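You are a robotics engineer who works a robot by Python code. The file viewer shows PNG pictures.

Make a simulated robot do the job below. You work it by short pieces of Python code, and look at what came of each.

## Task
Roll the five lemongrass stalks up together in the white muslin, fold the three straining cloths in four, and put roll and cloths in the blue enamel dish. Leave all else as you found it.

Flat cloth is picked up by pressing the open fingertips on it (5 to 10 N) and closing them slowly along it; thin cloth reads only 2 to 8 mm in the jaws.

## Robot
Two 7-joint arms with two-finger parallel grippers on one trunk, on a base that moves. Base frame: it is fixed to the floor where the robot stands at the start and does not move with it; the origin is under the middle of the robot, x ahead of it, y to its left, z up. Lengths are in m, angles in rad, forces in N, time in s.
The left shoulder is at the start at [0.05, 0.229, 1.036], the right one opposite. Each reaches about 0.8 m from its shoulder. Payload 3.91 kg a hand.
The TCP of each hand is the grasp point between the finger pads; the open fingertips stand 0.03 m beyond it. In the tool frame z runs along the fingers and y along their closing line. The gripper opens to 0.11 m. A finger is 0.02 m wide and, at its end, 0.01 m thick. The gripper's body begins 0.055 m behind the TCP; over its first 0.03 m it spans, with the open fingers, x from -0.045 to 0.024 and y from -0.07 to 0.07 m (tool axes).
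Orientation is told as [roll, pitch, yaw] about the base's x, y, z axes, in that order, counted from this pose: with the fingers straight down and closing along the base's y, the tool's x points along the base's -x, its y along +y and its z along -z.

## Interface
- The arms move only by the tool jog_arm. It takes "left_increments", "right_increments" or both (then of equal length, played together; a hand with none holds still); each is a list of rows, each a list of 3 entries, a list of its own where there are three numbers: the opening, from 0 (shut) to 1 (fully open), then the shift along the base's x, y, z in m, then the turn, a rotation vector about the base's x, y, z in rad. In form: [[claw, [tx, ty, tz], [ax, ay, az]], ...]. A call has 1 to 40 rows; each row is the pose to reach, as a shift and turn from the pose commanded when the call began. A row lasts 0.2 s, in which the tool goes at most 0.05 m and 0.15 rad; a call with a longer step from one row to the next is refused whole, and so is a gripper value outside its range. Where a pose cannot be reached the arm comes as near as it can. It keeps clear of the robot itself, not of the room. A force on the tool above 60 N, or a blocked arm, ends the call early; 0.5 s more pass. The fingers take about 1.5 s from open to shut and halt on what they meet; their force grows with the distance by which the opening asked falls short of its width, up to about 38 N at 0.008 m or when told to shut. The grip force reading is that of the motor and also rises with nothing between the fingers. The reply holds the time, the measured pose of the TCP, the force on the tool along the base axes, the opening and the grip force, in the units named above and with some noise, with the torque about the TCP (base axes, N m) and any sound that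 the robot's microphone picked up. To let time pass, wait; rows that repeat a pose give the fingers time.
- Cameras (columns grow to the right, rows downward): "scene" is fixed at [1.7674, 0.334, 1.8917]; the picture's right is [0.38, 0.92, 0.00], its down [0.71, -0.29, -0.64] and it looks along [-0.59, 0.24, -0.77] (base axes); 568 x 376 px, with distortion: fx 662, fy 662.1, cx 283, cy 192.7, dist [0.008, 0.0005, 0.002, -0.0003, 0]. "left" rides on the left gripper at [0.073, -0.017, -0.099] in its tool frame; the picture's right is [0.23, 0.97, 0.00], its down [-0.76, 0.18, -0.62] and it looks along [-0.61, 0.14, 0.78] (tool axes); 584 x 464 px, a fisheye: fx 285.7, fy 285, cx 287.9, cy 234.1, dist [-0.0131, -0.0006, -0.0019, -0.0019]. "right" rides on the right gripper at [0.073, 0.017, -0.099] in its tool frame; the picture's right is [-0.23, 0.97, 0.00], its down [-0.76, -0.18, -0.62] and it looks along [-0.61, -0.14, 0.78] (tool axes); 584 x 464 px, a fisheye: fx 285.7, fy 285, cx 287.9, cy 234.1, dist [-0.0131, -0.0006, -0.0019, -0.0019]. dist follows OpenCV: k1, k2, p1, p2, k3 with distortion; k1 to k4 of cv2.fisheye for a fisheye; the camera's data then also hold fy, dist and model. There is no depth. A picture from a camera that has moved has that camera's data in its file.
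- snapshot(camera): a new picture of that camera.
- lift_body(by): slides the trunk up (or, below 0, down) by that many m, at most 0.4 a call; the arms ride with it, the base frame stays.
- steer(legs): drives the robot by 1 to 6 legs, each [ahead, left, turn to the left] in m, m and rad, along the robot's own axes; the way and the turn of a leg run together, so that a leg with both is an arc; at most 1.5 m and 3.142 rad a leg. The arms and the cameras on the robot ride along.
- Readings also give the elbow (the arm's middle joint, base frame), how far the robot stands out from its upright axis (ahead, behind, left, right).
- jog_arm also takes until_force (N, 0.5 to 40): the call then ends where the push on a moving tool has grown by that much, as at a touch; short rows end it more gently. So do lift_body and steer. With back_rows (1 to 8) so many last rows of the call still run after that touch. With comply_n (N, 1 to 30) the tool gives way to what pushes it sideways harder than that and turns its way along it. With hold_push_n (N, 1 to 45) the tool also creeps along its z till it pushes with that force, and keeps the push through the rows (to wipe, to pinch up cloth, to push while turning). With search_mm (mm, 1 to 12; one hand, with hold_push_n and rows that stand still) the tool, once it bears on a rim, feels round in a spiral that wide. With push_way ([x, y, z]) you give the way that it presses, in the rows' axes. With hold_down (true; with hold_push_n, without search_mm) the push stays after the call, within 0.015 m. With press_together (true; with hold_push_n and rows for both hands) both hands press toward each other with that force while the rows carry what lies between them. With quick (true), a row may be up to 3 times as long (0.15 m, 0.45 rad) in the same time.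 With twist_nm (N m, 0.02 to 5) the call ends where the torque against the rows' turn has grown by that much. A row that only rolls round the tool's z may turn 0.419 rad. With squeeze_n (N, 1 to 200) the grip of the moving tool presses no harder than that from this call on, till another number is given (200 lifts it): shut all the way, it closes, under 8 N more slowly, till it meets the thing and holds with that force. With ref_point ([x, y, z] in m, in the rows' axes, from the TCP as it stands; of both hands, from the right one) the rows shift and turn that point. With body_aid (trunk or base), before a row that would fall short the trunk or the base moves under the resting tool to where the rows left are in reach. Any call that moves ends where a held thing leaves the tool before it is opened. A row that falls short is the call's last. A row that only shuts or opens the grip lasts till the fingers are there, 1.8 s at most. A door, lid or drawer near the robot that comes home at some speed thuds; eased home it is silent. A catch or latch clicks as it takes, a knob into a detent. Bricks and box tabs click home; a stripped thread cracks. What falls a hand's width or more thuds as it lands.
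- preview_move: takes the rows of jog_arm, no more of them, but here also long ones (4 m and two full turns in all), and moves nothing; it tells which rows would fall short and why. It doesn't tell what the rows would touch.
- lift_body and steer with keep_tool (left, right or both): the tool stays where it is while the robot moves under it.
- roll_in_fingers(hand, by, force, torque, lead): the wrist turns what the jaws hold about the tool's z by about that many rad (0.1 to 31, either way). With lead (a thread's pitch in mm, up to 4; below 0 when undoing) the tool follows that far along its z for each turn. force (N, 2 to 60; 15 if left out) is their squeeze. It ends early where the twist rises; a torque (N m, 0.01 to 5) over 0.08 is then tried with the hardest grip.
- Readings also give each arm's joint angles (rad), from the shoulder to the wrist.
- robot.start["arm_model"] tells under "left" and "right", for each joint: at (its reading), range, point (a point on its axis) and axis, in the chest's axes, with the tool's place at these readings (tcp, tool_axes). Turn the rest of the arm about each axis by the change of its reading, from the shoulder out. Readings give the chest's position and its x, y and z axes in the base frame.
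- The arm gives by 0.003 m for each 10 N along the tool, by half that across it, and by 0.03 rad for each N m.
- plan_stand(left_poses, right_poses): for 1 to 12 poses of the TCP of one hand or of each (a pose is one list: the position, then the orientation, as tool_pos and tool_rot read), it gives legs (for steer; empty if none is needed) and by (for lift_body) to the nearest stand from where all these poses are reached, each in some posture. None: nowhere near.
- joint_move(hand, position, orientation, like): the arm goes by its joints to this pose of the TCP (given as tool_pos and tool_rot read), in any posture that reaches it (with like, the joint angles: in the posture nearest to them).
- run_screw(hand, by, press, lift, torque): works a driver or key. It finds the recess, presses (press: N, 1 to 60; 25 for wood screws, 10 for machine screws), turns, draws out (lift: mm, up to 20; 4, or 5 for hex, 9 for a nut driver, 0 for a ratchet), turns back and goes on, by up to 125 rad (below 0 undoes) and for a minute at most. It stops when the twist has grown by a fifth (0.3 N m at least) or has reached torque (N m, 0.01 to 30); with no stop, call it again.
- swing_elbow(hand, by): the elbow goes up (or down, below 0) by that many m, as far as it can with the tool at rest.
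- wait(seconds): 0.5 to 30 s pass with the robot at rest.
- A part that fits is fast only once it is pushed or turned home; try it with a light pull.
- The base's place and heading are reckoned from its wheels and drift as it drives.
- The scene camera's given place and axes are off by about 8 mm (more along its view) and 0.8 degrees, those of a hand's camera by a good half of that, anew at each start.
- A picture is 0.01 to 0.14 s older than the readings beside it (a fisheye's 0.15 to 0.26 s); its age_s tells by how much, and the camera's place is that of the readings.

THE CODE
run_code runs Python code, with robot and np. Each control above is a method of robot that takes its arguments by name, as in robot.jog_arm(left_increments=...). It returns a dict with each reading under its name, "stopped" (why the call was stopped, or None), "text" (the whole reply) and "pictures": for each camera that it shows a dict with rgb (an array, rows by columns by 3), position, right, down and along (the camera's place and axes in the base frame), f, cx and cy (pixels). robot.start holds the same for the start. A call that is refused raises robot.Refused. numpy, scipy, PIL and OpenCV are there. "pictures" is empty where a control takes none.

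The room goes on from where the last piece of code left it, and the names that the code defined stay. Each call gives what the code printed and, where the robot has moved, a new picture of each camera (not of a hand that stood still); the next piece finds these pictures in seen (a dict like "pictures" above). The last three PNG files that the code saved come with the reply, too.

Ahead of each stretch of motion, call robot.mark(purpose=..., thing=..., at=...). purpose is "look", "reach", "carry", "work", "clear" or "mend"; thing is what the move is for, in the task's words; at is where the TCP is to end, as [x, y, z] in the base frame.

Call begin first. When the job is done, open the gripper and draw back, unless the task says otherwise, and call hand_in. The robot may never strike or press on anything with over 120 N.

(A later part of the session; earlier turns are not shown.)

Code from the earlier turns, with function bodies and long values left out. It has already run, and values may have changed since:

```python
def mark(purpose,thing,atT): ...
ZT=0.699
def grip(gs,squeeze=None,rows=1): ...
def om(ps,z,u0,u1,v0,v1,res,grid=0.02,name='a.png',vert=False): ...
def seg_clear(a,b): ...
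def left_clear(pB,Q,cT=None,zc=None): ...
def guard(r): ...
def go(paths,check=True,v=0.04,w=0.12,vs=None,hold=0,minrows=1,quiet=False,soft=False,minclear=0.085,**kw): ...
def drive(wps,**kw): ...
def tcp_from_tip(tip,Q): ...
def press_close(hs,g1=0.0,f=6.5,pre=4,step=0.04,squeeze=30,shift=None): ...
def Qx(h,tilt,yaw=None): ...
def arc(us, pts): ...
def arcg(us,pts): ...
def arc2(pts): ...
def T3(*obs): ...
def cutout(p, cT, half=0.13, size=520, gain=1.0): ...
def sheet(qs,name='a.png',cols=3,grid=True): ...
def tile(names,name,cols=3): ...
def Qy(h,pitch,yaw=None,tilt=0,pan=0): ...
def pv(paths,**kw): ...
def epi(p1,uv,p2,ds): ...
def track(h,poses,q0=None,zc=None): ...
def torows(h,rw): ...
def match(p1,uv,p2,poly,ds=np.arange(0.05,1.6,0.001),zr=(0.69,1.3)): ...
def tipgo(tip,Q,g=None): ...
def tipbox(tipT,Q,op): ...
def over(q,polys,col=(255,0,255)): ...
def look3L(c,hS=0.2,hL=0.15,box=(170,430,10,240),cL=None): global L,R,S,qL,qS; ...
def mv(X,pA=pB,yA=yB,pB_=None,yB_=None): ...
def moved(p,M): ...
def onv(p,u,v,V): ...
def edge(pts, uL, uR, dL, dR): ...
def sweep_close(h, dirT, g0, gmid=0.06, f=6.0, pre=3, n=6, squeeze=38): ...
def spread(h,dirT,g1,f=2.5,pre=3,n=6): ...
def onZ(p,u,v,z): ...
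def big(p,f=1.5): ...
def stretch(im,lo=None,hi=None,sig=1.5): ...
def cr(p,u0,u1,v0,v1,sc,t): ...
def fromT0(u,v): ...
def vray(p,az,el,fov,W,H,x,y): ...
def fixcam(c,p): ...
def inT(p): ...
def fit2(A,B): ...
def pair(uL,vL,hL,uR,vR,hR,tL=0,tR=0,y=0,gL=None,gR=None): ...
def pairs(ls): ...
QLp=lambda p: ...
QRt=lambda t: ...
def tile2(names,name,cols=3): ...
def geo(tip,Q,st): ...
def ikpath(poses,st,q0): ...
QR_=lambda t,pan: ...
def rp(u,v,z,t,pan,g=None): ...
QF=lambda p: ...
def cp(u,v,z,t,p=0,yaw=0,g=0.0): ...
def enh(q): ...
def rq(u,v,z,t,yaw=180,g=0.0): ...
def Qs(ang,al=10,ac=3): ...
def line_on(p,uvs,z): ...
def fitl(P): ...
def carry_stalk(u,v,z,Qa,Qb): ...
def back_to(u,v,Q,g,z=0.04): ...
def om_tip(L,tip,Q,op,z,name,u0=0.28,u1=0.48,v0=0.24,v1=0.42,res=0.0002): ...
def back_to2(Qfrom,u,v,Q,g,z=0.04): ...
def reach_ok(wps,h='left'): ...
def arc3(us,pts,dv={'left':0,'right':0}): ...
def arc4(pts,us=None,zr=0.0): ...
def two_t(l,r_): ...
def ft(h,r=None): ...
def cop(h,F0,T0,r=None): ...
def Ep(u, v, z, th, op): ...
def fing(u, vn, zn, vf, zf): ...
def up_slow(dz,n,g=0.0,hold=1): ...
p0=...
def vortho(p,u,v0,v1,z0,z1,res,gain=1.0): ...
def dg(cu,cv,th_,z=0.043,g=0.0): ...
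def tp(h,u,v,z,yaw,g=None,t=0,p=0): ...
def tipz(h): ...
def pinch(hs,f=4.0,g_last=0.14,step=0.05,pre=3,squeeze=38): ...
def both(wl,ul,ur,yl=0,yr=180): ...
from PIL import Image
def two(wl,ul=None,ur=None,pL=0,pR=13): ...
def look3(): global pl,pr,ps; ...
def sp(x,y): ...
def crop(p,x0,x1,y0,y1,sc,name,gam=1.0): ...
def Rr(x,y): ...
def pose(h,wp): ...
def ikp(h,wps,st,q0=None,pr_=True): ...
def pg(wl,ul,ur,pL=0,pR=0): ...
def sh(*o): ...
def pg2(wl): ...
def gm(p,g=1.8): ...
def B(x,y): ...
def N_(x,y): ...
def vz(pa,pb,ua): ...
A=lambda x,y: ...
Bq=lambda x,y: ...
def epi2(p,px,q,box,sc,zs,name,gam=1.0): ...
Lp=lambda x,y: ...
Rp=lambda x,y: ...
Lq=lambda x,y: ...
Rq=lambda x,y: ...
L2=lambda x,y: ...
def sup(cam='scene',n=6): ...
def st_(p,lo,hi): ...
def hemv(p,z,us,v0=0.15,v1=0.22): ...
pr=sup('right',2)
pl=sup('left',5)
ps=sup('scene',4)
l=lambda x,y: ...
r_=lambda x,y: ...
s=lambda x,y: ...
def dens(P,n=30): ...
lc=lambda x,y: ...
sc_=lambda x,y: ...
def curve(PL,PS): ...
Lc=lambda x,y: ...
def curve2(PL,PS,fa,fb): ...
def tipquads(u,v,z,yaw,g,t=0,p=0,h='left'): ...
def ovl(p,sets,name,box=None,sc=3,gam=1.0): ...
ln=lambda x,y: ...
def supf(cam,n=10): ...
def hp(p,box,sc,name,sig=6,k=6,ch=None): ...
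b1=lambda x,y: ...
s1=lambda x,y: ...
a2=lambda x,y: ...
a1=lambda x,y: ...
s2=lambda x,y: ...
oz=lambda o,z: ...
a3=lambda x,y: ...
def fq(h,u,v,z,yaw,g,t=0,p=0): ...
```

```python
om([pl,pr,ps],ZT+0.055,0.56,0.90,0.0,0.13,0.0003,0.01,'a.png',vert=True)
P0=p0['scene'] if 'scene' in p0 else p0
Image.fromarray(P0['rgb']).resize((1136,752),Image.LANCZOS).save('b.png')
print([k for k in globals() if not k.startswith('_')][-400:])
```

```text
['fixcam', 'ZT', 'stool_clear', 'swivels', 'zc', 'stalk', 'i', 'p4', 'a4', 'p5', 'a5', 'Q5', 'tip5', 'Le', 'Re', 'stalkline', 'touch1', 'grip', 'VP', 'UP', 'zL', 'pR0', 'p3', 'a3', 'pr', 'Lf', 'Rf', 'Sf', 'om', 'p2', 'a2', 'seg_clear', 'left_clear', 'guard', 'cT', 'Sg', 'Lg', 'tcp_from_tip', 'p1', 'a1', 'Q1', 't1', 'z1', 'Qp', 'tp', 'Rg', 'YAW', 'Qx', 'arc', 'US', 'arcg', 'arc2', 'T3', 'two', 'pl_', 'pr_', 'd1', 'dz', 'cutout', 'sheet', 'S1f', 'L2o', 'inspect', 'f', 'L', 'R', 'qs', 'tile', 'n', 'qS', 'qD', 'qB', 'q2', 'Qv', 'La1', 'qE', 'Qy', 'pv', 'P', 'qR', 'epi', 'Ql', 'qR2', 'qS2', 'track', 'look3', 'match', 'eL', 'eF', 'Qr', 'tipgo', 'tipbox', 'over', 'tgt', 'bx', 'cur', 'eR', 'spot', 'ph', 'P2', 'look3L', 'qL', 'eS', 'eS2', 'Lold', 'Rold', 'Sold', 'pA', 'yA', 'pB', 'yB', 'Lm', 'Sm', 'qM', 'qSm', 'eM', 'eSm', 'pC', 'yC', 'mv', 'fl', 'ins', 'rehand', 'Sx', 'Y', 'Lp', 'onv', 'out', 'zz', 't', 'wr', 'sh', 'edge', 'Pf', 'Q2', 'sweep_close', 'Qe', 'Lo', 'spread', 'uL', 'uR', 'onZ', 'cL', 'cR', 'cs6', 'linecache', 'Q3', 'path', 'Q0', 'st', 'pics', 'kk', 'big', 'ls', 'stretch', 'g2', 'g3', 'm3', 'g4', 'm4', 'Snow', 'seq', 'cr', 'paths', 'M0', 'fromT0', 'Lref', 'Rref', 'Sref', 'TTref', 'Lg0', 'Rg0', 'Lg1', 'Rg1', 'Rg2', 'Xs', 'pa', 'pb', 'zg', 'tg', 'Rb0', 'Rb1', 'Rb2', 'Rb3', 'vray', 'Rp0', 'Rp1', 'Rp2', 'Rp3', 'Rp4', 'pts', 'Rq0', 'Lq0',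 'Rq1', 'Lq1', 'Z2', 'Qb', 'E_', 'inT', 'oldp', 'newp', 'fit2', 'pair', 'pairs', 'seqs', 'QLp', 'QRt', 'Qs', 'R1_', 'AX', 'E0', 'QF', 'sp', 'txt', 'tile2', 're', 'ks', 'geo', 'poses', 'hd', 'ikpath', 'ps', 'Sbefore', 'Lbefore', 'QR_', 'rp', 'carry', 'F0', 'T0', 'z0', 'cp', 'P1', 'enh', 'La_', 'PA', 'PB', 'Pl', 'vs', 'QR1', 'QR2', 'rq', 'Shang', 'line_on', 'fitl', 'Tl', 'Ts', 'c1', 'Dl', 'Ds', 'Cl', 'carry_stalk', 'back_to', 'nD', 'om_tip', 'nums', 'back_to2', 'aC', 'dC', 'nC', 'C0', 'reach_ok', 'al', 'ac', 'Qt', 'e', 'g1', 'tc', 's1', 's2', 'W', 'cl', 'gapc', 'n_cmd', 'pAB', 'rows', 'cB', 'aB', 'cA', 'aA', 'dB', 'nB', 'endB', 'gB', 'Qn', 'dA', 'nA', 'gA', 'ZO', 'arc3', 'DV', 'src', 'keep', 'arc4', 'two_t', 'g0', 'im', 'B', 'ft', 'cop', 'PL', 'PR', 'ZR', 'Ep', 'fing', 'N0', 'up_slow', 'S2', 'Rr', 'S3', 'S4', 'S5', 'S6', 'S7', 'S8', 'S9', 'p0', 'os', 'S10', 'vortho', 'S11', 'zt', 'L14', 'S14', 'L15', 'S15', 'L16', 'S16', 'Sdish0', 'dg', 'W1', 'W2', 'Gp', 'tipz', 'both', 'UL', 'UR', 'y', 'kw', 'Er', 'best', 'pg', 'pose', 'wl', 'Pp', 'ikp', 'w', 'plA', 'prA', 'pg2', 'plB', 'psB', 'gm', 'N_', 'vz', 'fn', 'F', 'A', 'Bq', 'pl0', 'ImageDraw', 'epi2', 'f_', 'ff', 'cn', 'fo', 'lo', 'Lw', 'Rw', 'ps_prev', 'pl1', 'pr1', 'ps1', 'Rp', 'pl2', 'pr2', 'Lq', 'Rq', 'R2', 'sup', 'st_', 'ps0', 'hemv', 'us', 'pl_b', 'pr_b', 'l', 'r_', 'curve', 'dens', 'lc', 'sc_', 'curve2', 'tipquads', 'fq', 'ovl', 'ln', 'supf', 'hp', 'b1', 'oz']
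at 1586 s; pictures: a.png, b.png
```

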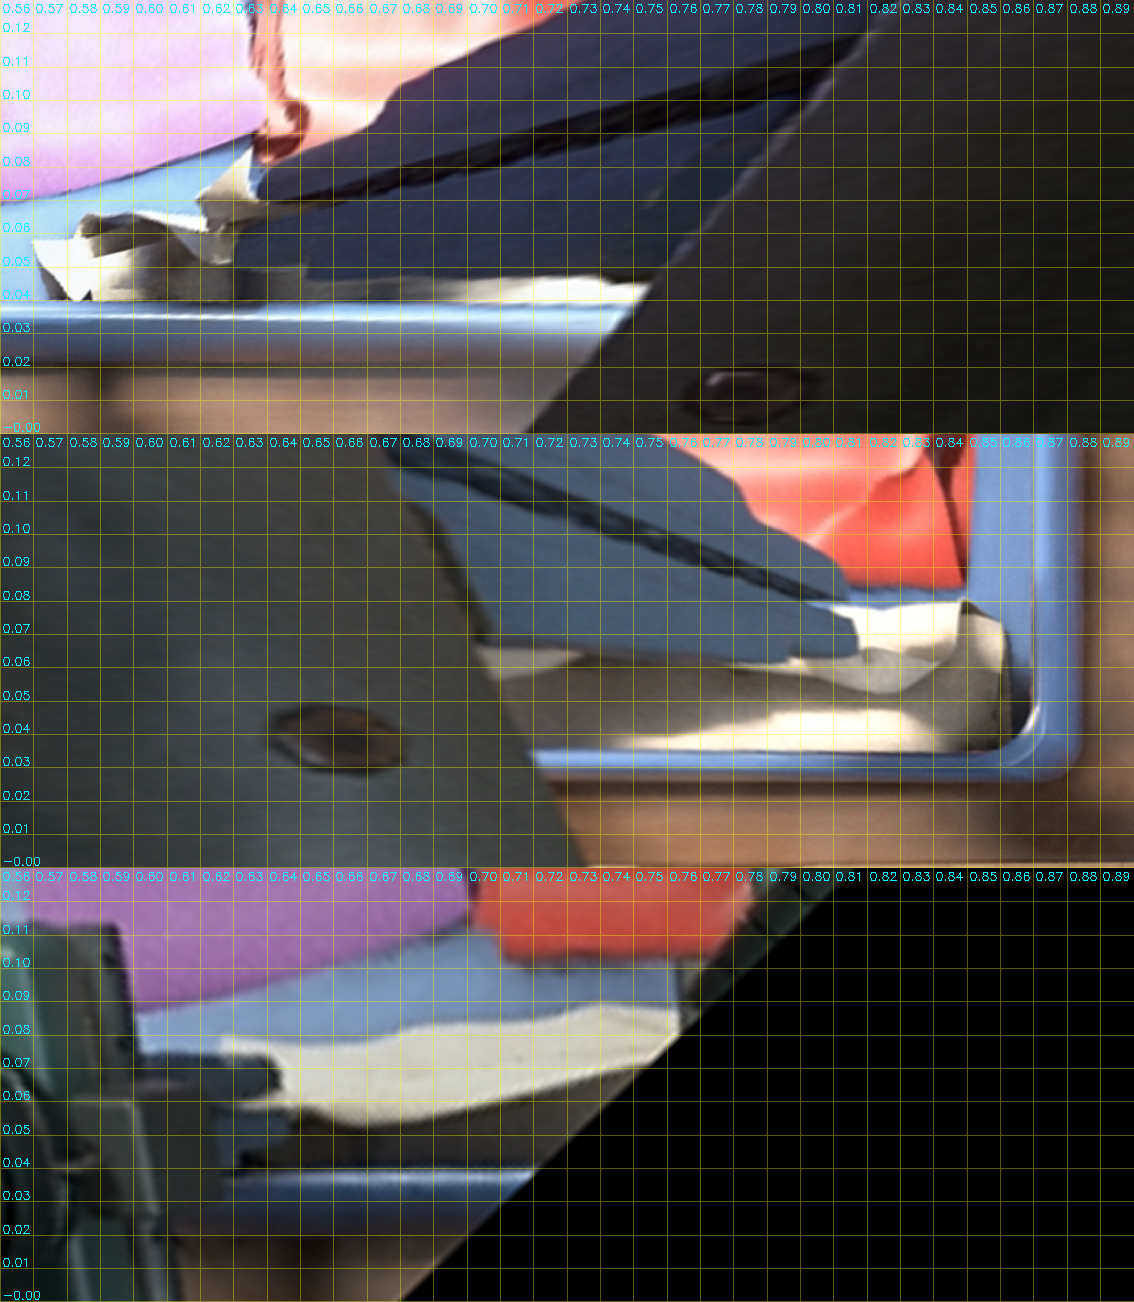

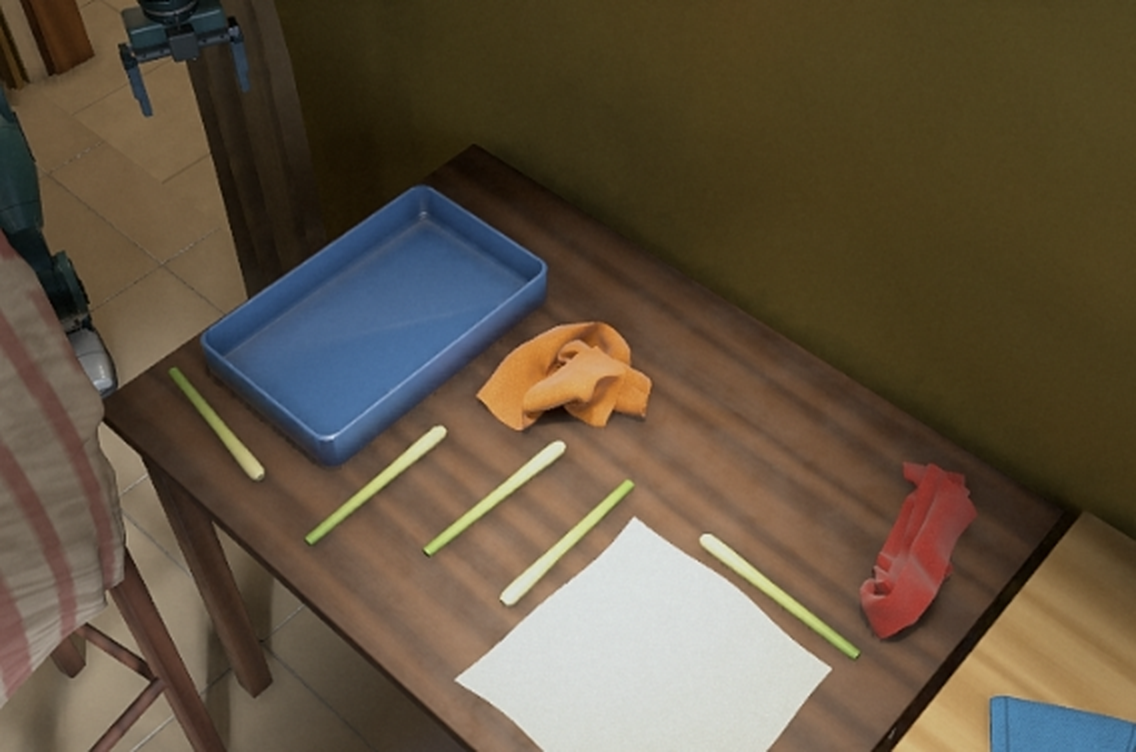

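```python
mark('work','white muslin, outer flap',[0.814,0.054,ZT+0.042])
go({'left':[tp('left',0.634,0.055,0.064,0,0,t=20,p=-12),tp('left',0.634,0.056,0.056,0,0,t=13,p=-12),tp('left',0.634,0.057,0.048,0,0,t=6,p=-12)],
    'right':[tp('right',0.814,0.055,0.061,180,0,t=18,p=11),tp('right',0.814,0.053,0.052,180,0,t=12,p=11),tp('right',0.814,0.054,0.043,180,0,t=6,p=11)]},v=0.008,w=0.08)
look3()
```

```text
t=1587.5 stopped=None
  left [0.6267 0.0542 0.776 ] [  6.5 -11.8  -1.3] F [1.2, 1.0, -1.0] open 0.0022 gf 6.4
  right [0.82   0.0523 0.7709] [  -6.1  -10.6 -179. ] F [-0.9, -0.8, 0.4] open 0.0022 gf 11.2
  # stops so far: 2
  elbows [ 0.3846 -0.1856  0.93  ] [ 1.0693 -0.1801  0.9111]
at 1588 s; pictures: scene, right, left, m1.png, m2.png, m3.png
```

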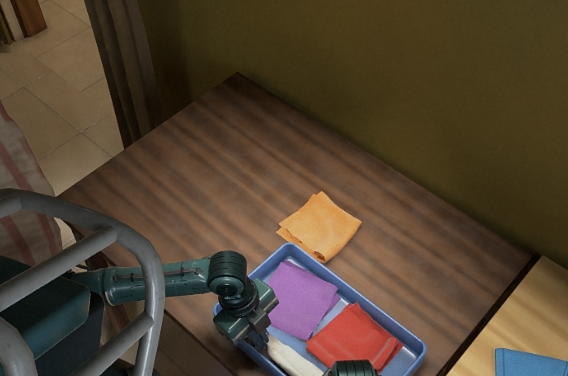

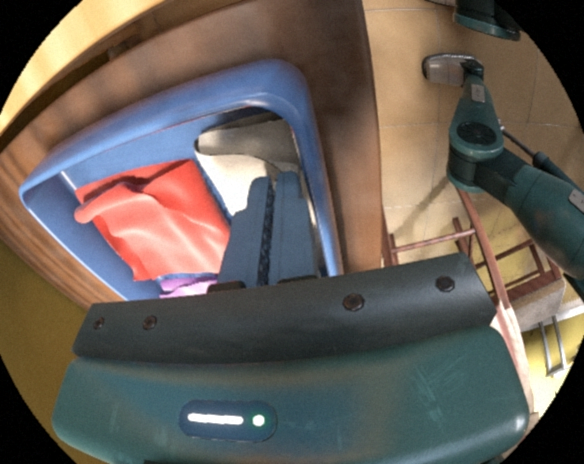

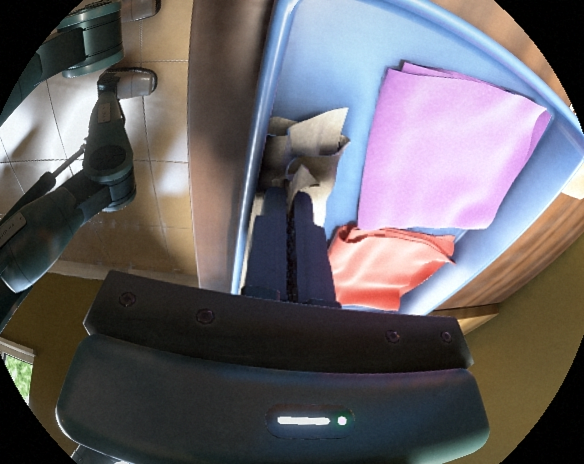

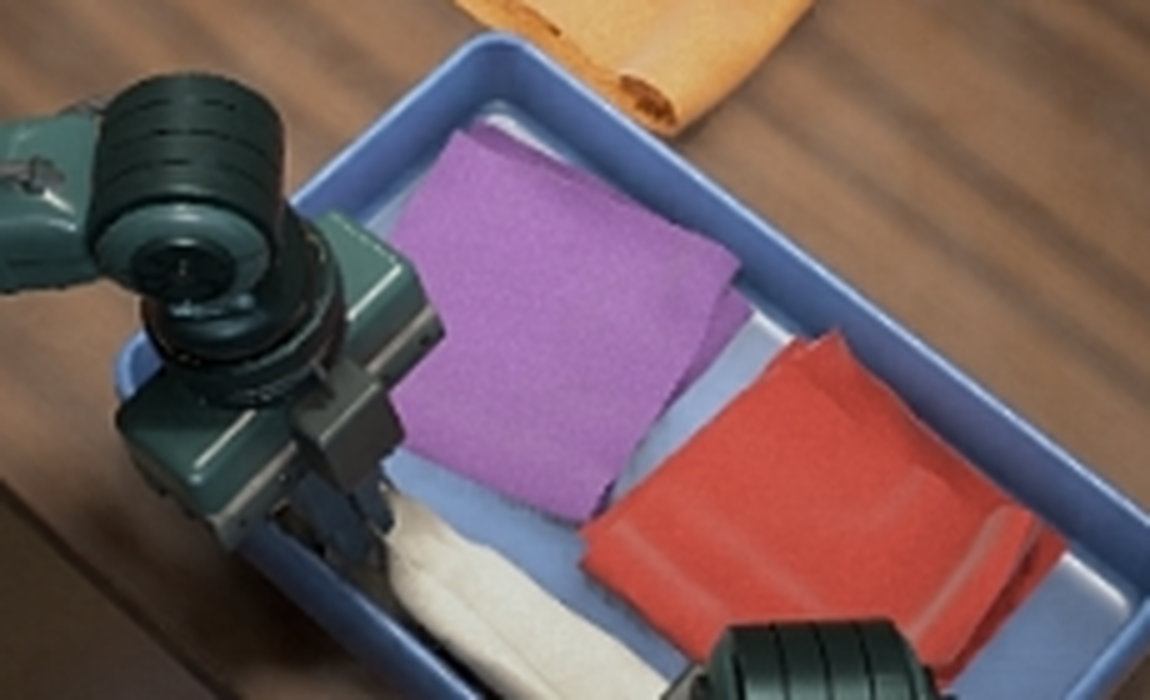

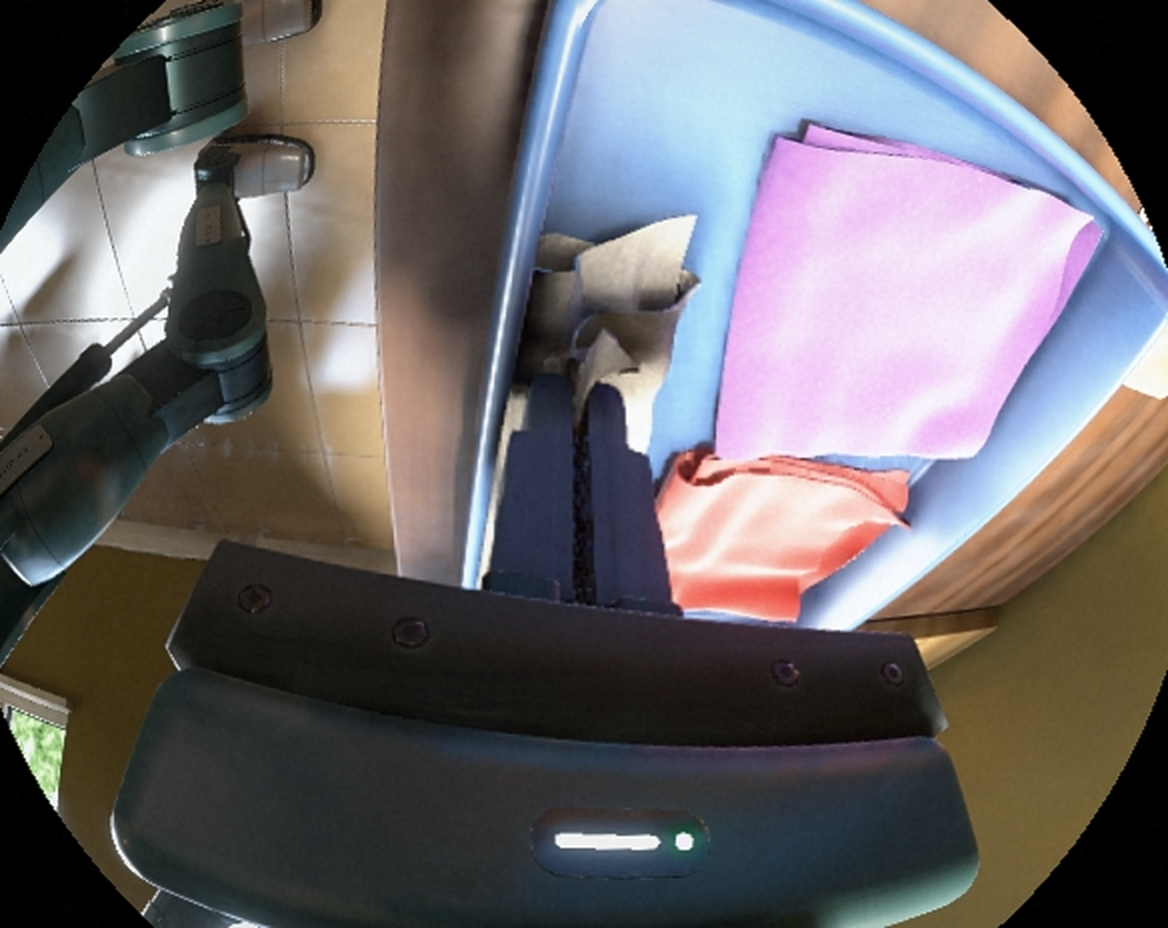

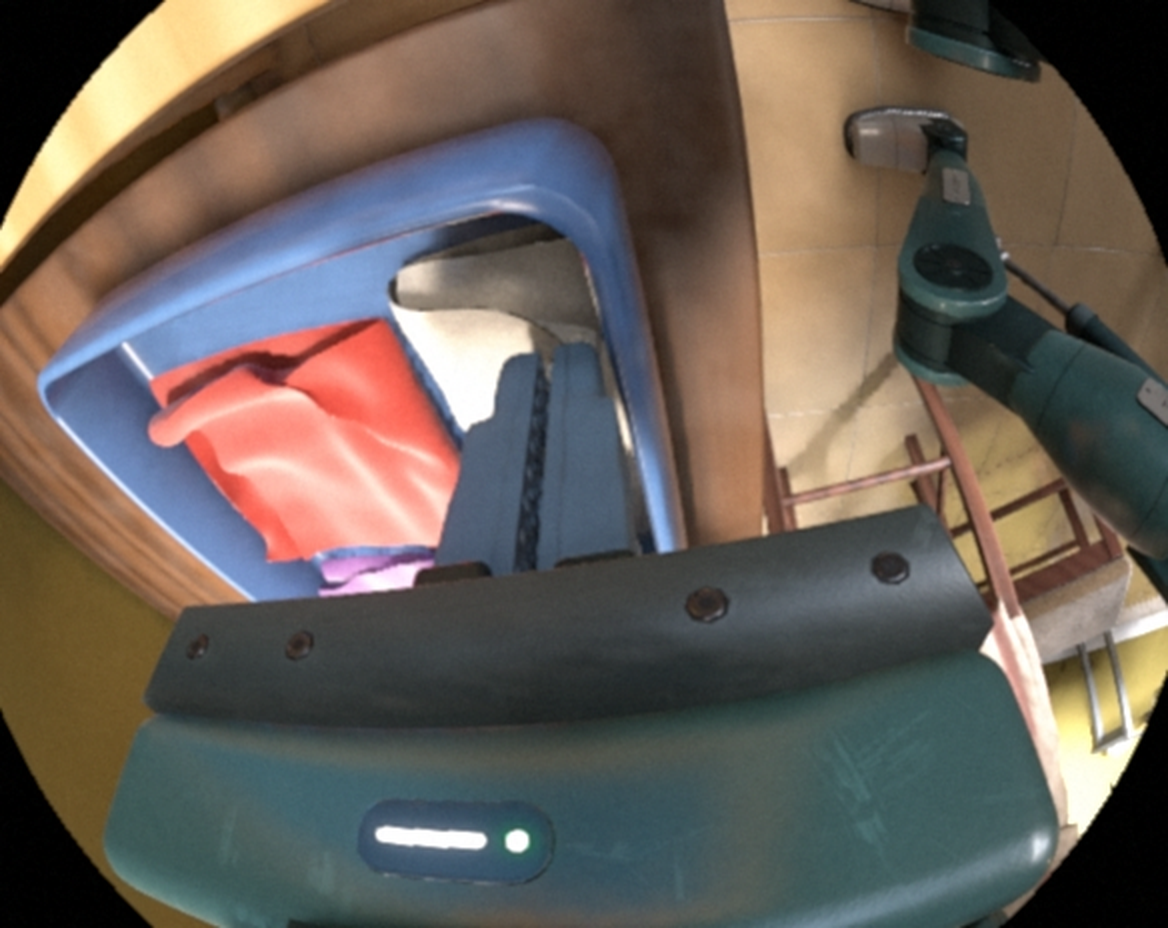

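```python
mark('clear','white muslin, outer flap',[0.812,0.058,ZT+0.043])
go({'left':[tp('left',0.635,0.061,0.047,0,0.11,t=6,p=-12)],'right':[tp('right',0.811,0.058,0.042,180,0.11,t=6,p=11)]},minrows=2,hold=1,squeeze_n=200,quiet=True)
mark('reach','white muslin, hem to be tucked',[0.775,0.045,ZT+0.075])
go({'left':[tp('left',0.633,0.061,0.060,0,0.12,t=6,p=-12),tp('left',0.637,0.058,0.076,0,0.16,t=6,p=-12),tp('left',0.672,0.050,0.082,0,0.52,t=6,p=-12)],
    'right':[tp('right',0.813,0.058,0.055,180,0.12,t=6,p=11),tp('right',0.809,0.055,0.071,180,0.16,t=6,p=11),tp('right',0.778,0.047,0.077,180,0.52,t=6,p=11)]},v=0.015,w=0.1)
look3()
```

```text
t=1590.1 stopped=None
  left [0.6664 0.0465 0.8102] [  6.3 -12.   -1.2] F [-0.6, -0.1, -1.0] open 0.0574 gf 0.0
  right [0.7835 0.0442 0.806 ] [  -6.2  -11.  -178.7] F [1.0, 0.5, 0.2] open 0.0568 gf 0.0
  # stops so far: 2
  elbows [ 0.4101 -0.1706  0.9259] [ 1.0461 -0.1661  0.9131]
at 1590 s; pictures: scene, right, left, m1.png, m2.png, m3.png
```

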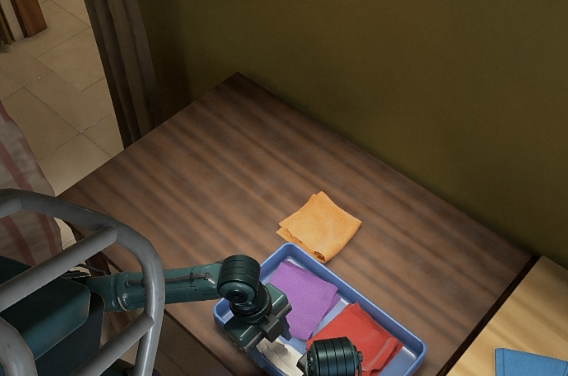

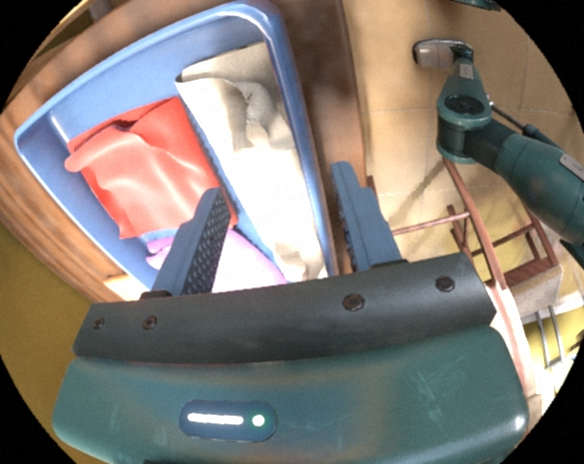

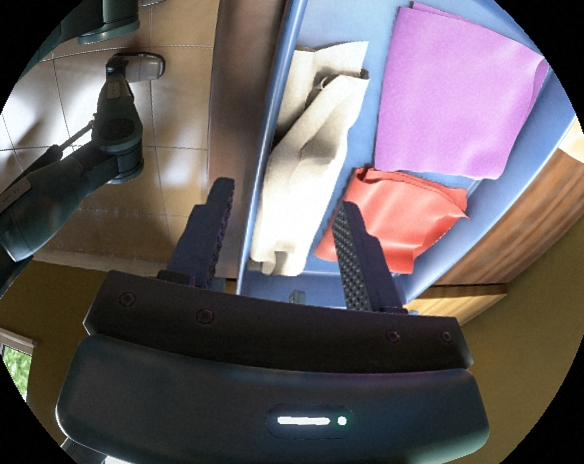

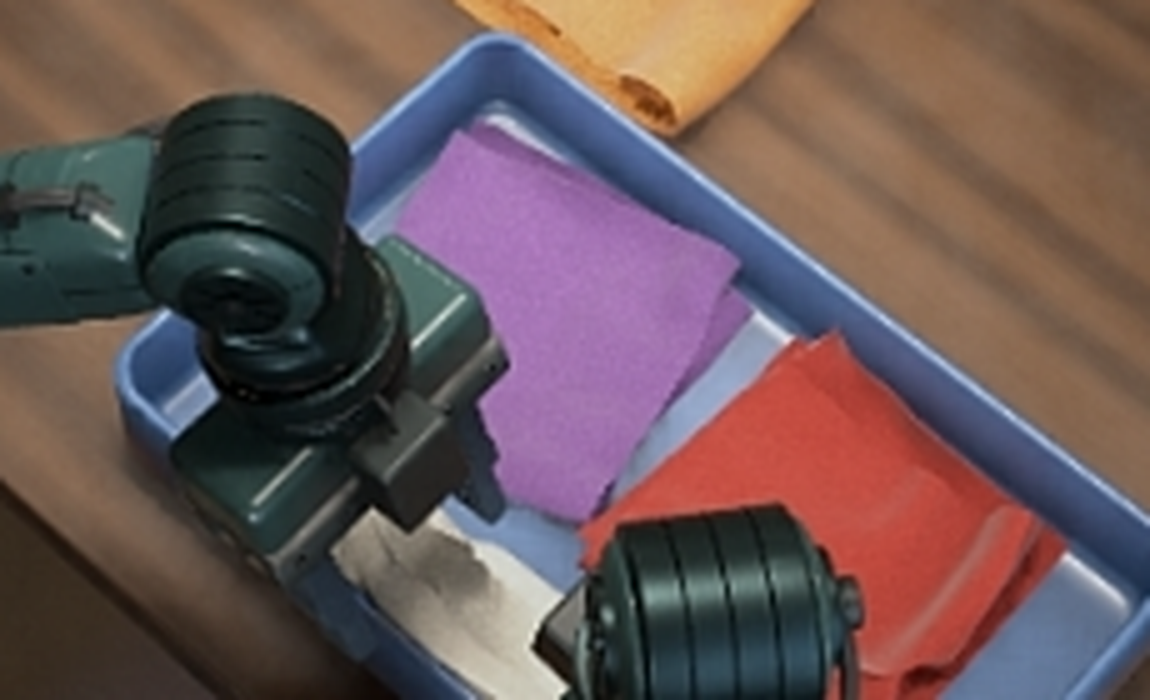

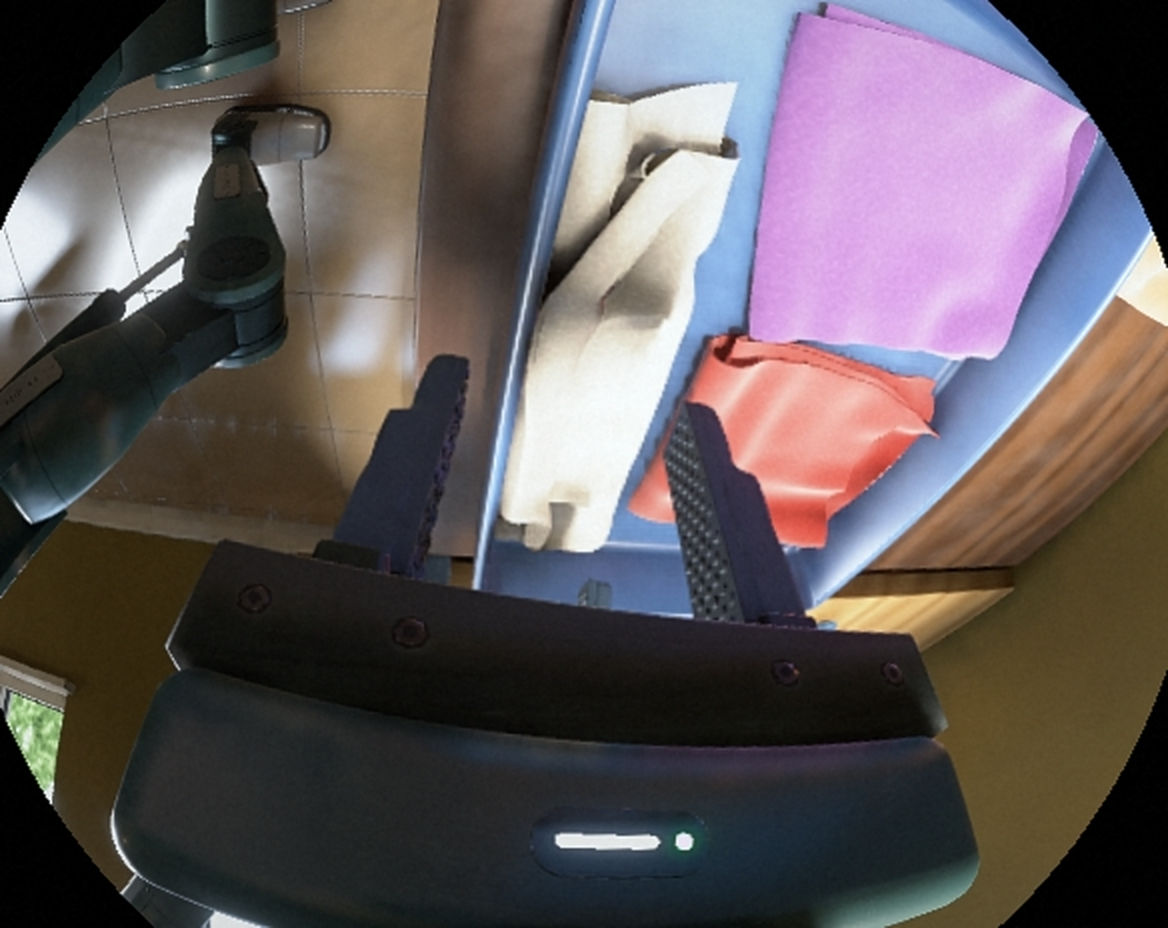

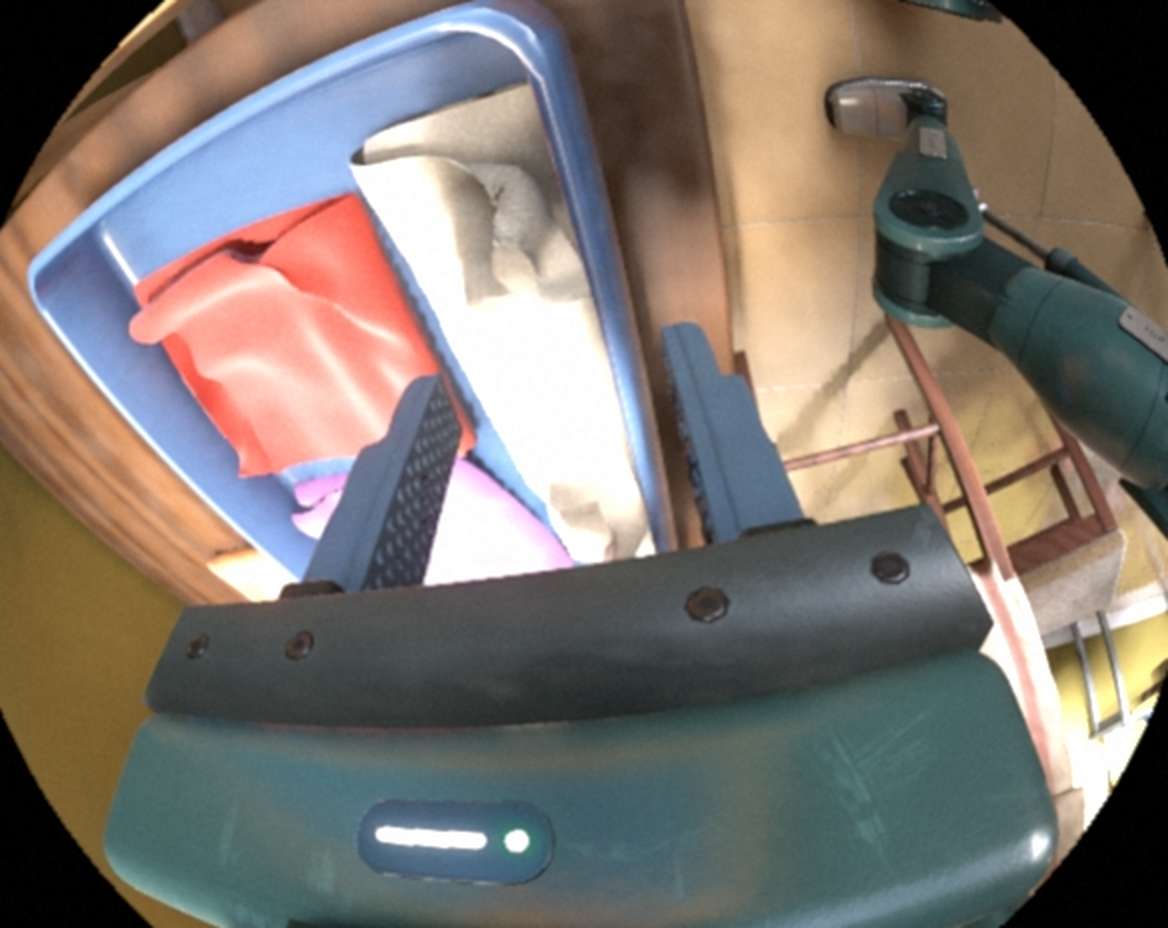

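```python
L4=supf('left',16);R4=supf('right',16);S4=supf('scene',12)
crop(L4,235,385,30,290,4,'a1.png',2.5); hp(L4,(235,385,30,290),4,'a2.png',4,8)
Image.fromarray(np.hstack([np.array(Image.open('a1.png')),np.array(Image.open('a2.png'))])).save('a.png')
crop(R4,165,335,30,290,4,'a1.png',3.5); hp(R4,(165,335,30,290),4,'a2.png',4,12)
Image.fromarray(np.hstack([np.array(Image.open('a1.png')),np.array(Image.open('a2.png'))])).save('b.png')
om([gm(L4,2.5),gm(R4,3.5),gm(S4,1.5)],ZT+0.035,0.58,0.86,0.02,0.12,0.00025,0.01,'c.png',vert=True)
```

```text
at 1590 s; pictures: a2.png, b.png, c.png
```

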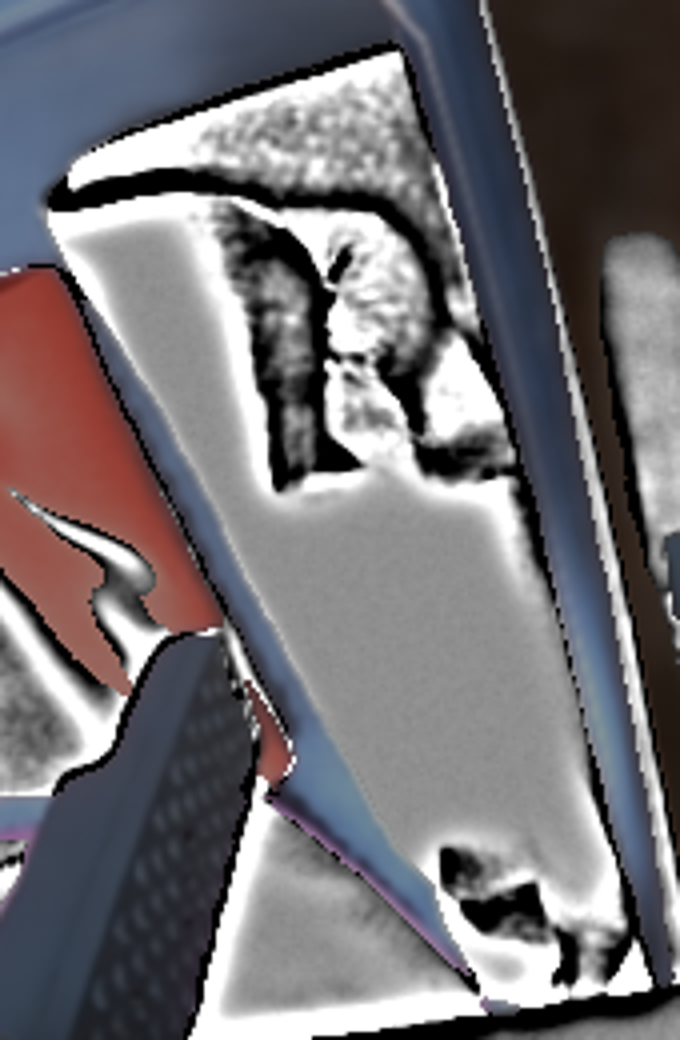

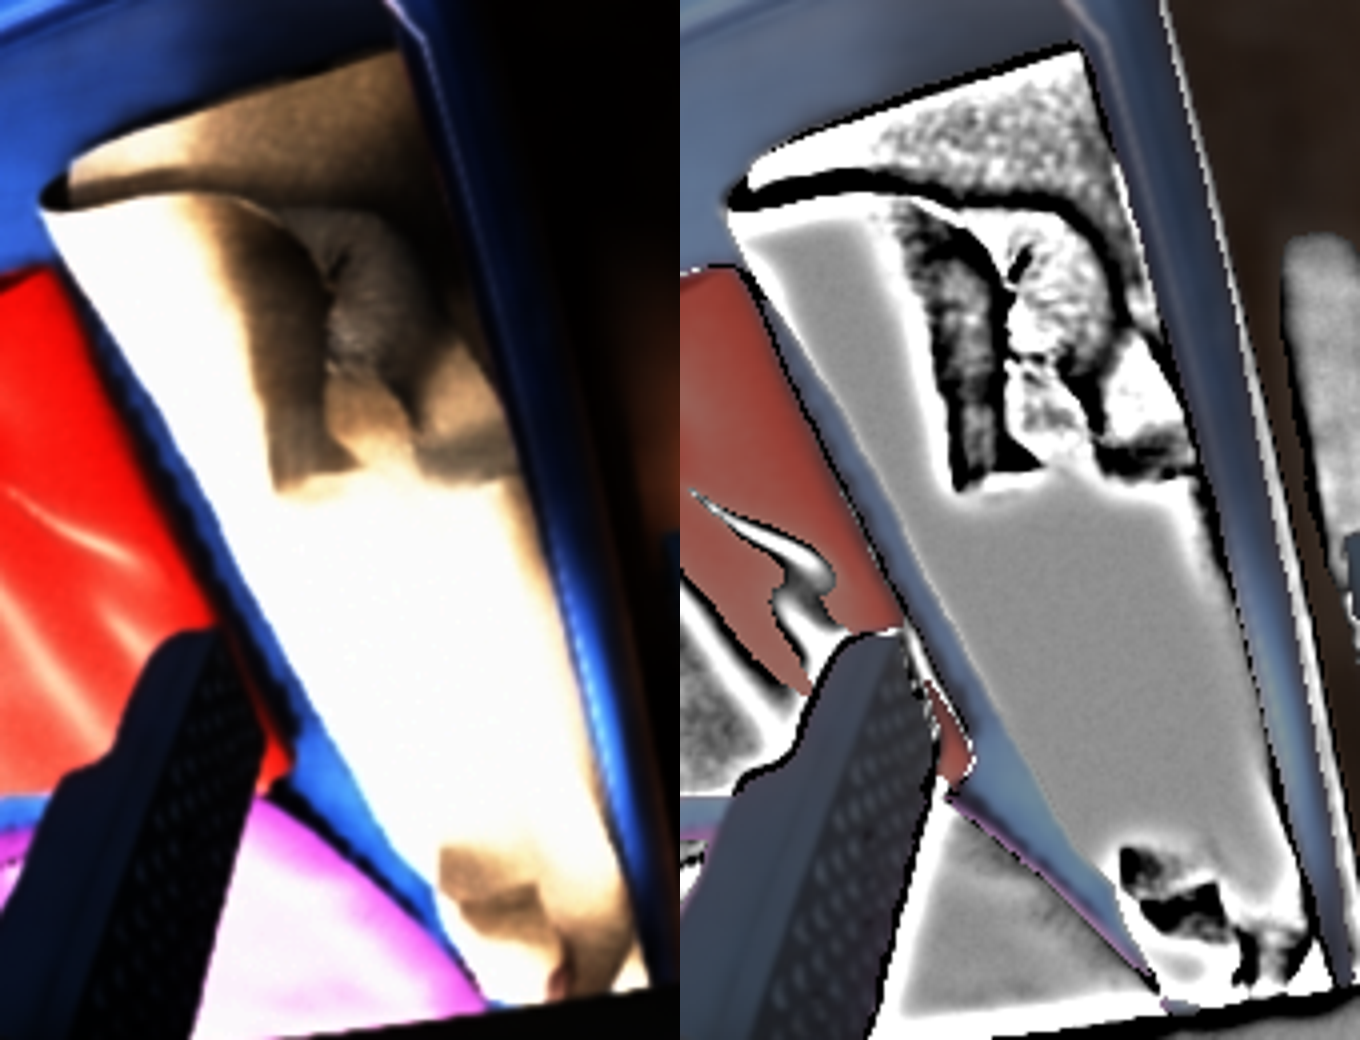

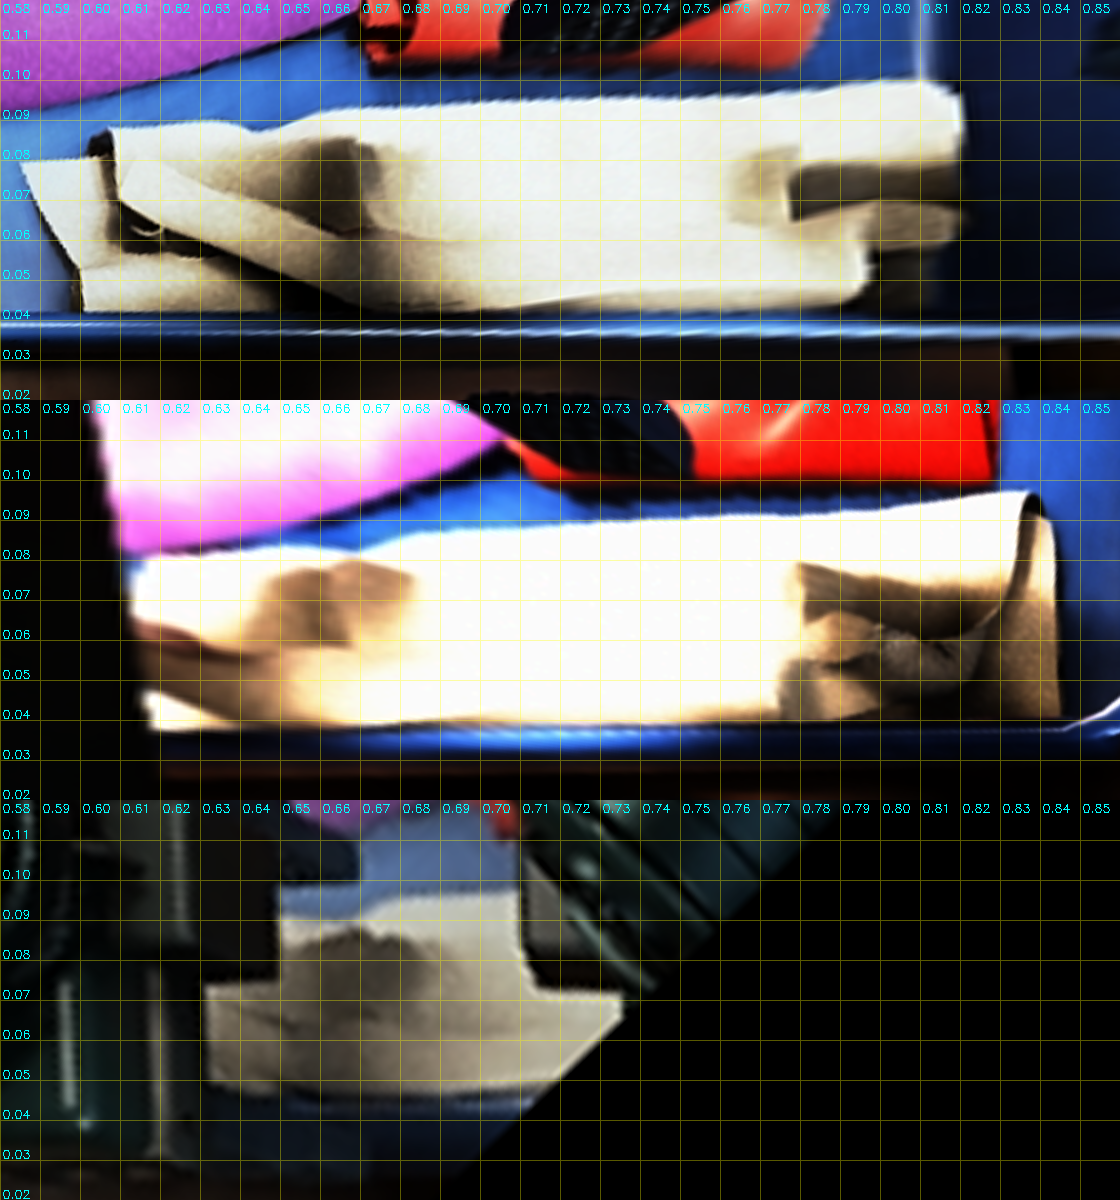

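View a.png

```text
The path a.png is not an absolute path, it should start with `/`. Maybe you meant /a.png?
```

```python
crop(L4,240,385,30,170,8,'a.png',2.5)
hp(L4,(235,375,120,285),7,'b.png',3,14)
import os;print(os.getcwd())
```

```text
/workdir/runs/start0
at 1590 s; pictures: a.png, b.png
```

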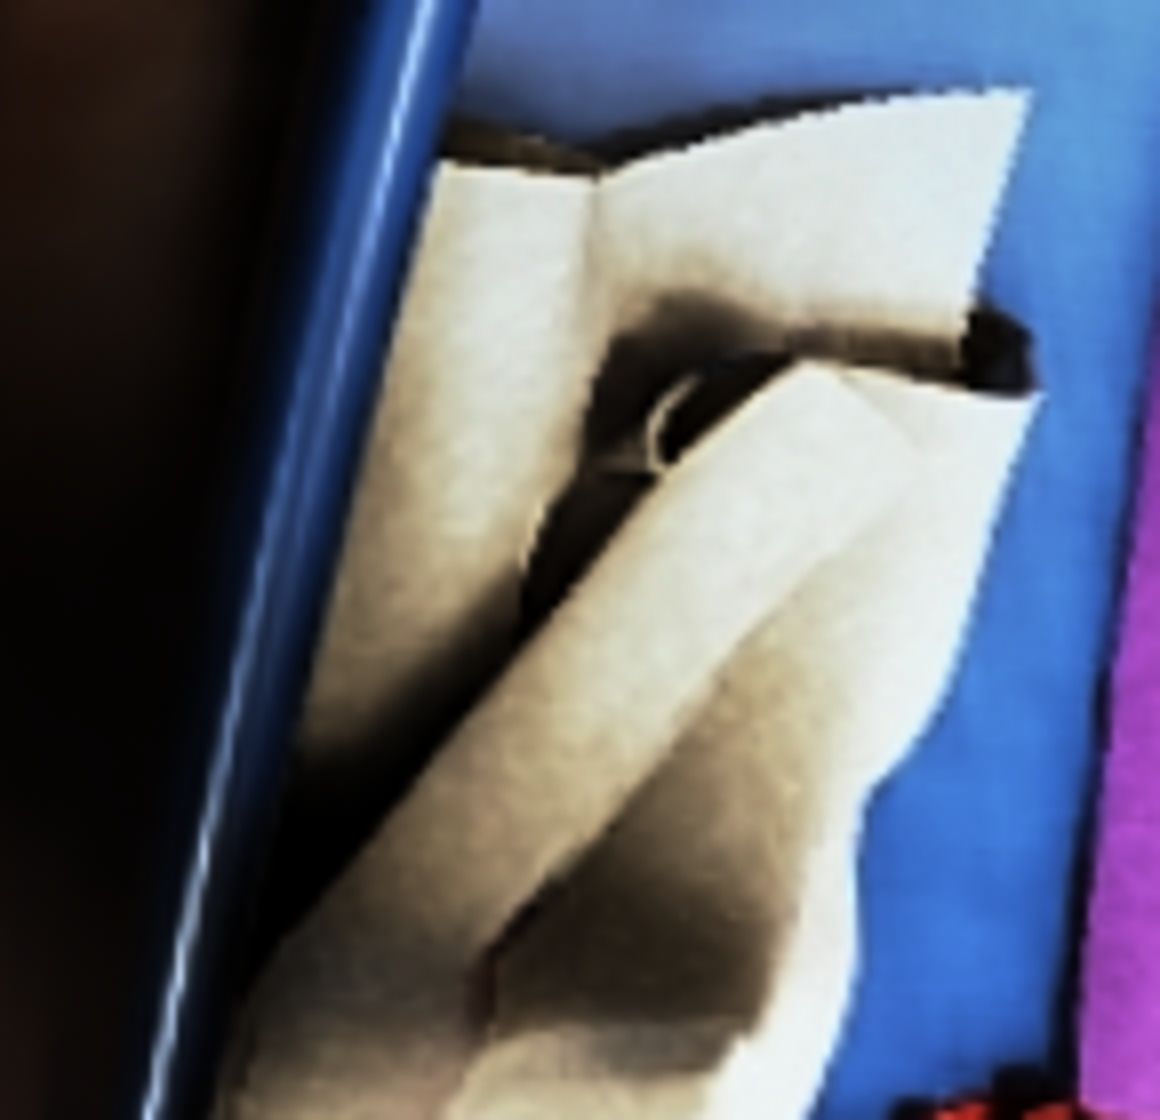

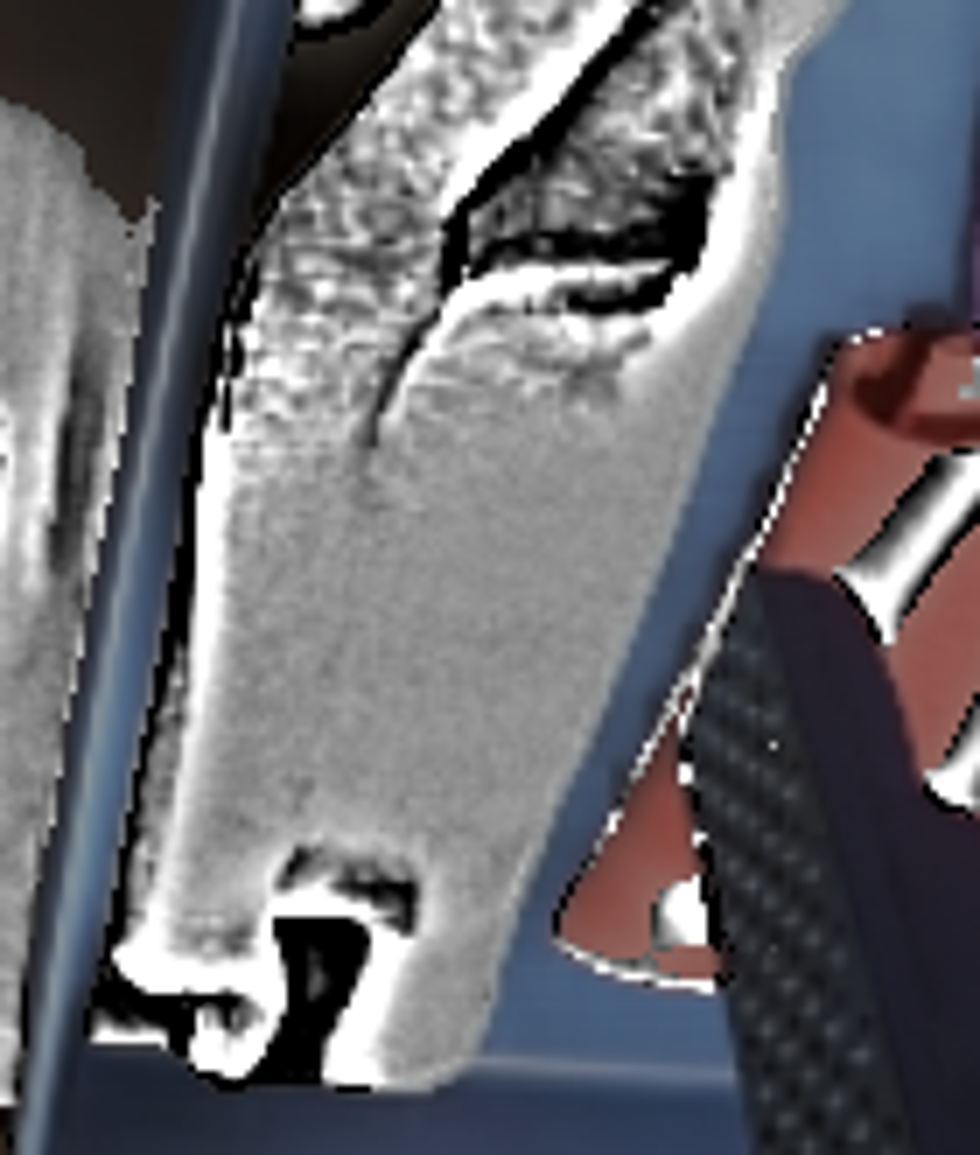

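```python
def pk(h,u,vp,zp,g=0.52,t=8,p=7):
    o=g*0.055; L_=h=='left'
    return tp(h,u,vp+(0 if L_ else -0.004)-o*np.cos(np.radians(t)),zp+(0.005 if L_ else 0)-o*np.sin(np.radians(t)),0 if L_ else 180,g,t=t,p=-p if L_ else p)
def pk2(ul,ur,seq,**k): return {'left':[pk('left',ul,a,b,**k) for a,b in seq],'right':[pk('right',ur,a,b,**k) for a,b in seq]}
mark('work','white muslin, tuck the hem',[0.768,0.014,ZT+0.03])
go(pk2(0.672,0.768,[(0.076,0.055),(0.074,0.037)]),v=0.012,w=0.08)
look3()
crop(pl,235,400,90,290,5,'a.png',2.0);crop(pr,165,335,90,290,5,'b.png',3.0)
```

```text
t=1591.6 stopped=None
  left [0.6682 0.0416 0.7666] [ 7.9 -7.2 -1.1] F [-0.6, -0.1, -0.9] open 0.0574 gf 0.0
  right [0.7714 0.0373 0.7613] [  -8.    -7.  -179.2] F [0.9, 0.5, 0.3] open 0.0568 gf 0.0
  # stops so far: 2
  elbows [ 0.4171 -0.1781  0.919 ] [ 1.0347 -0.1737  0.9061]
at 1592 s; pictures: scene, right, left, m3.png, a.png, b.png
```

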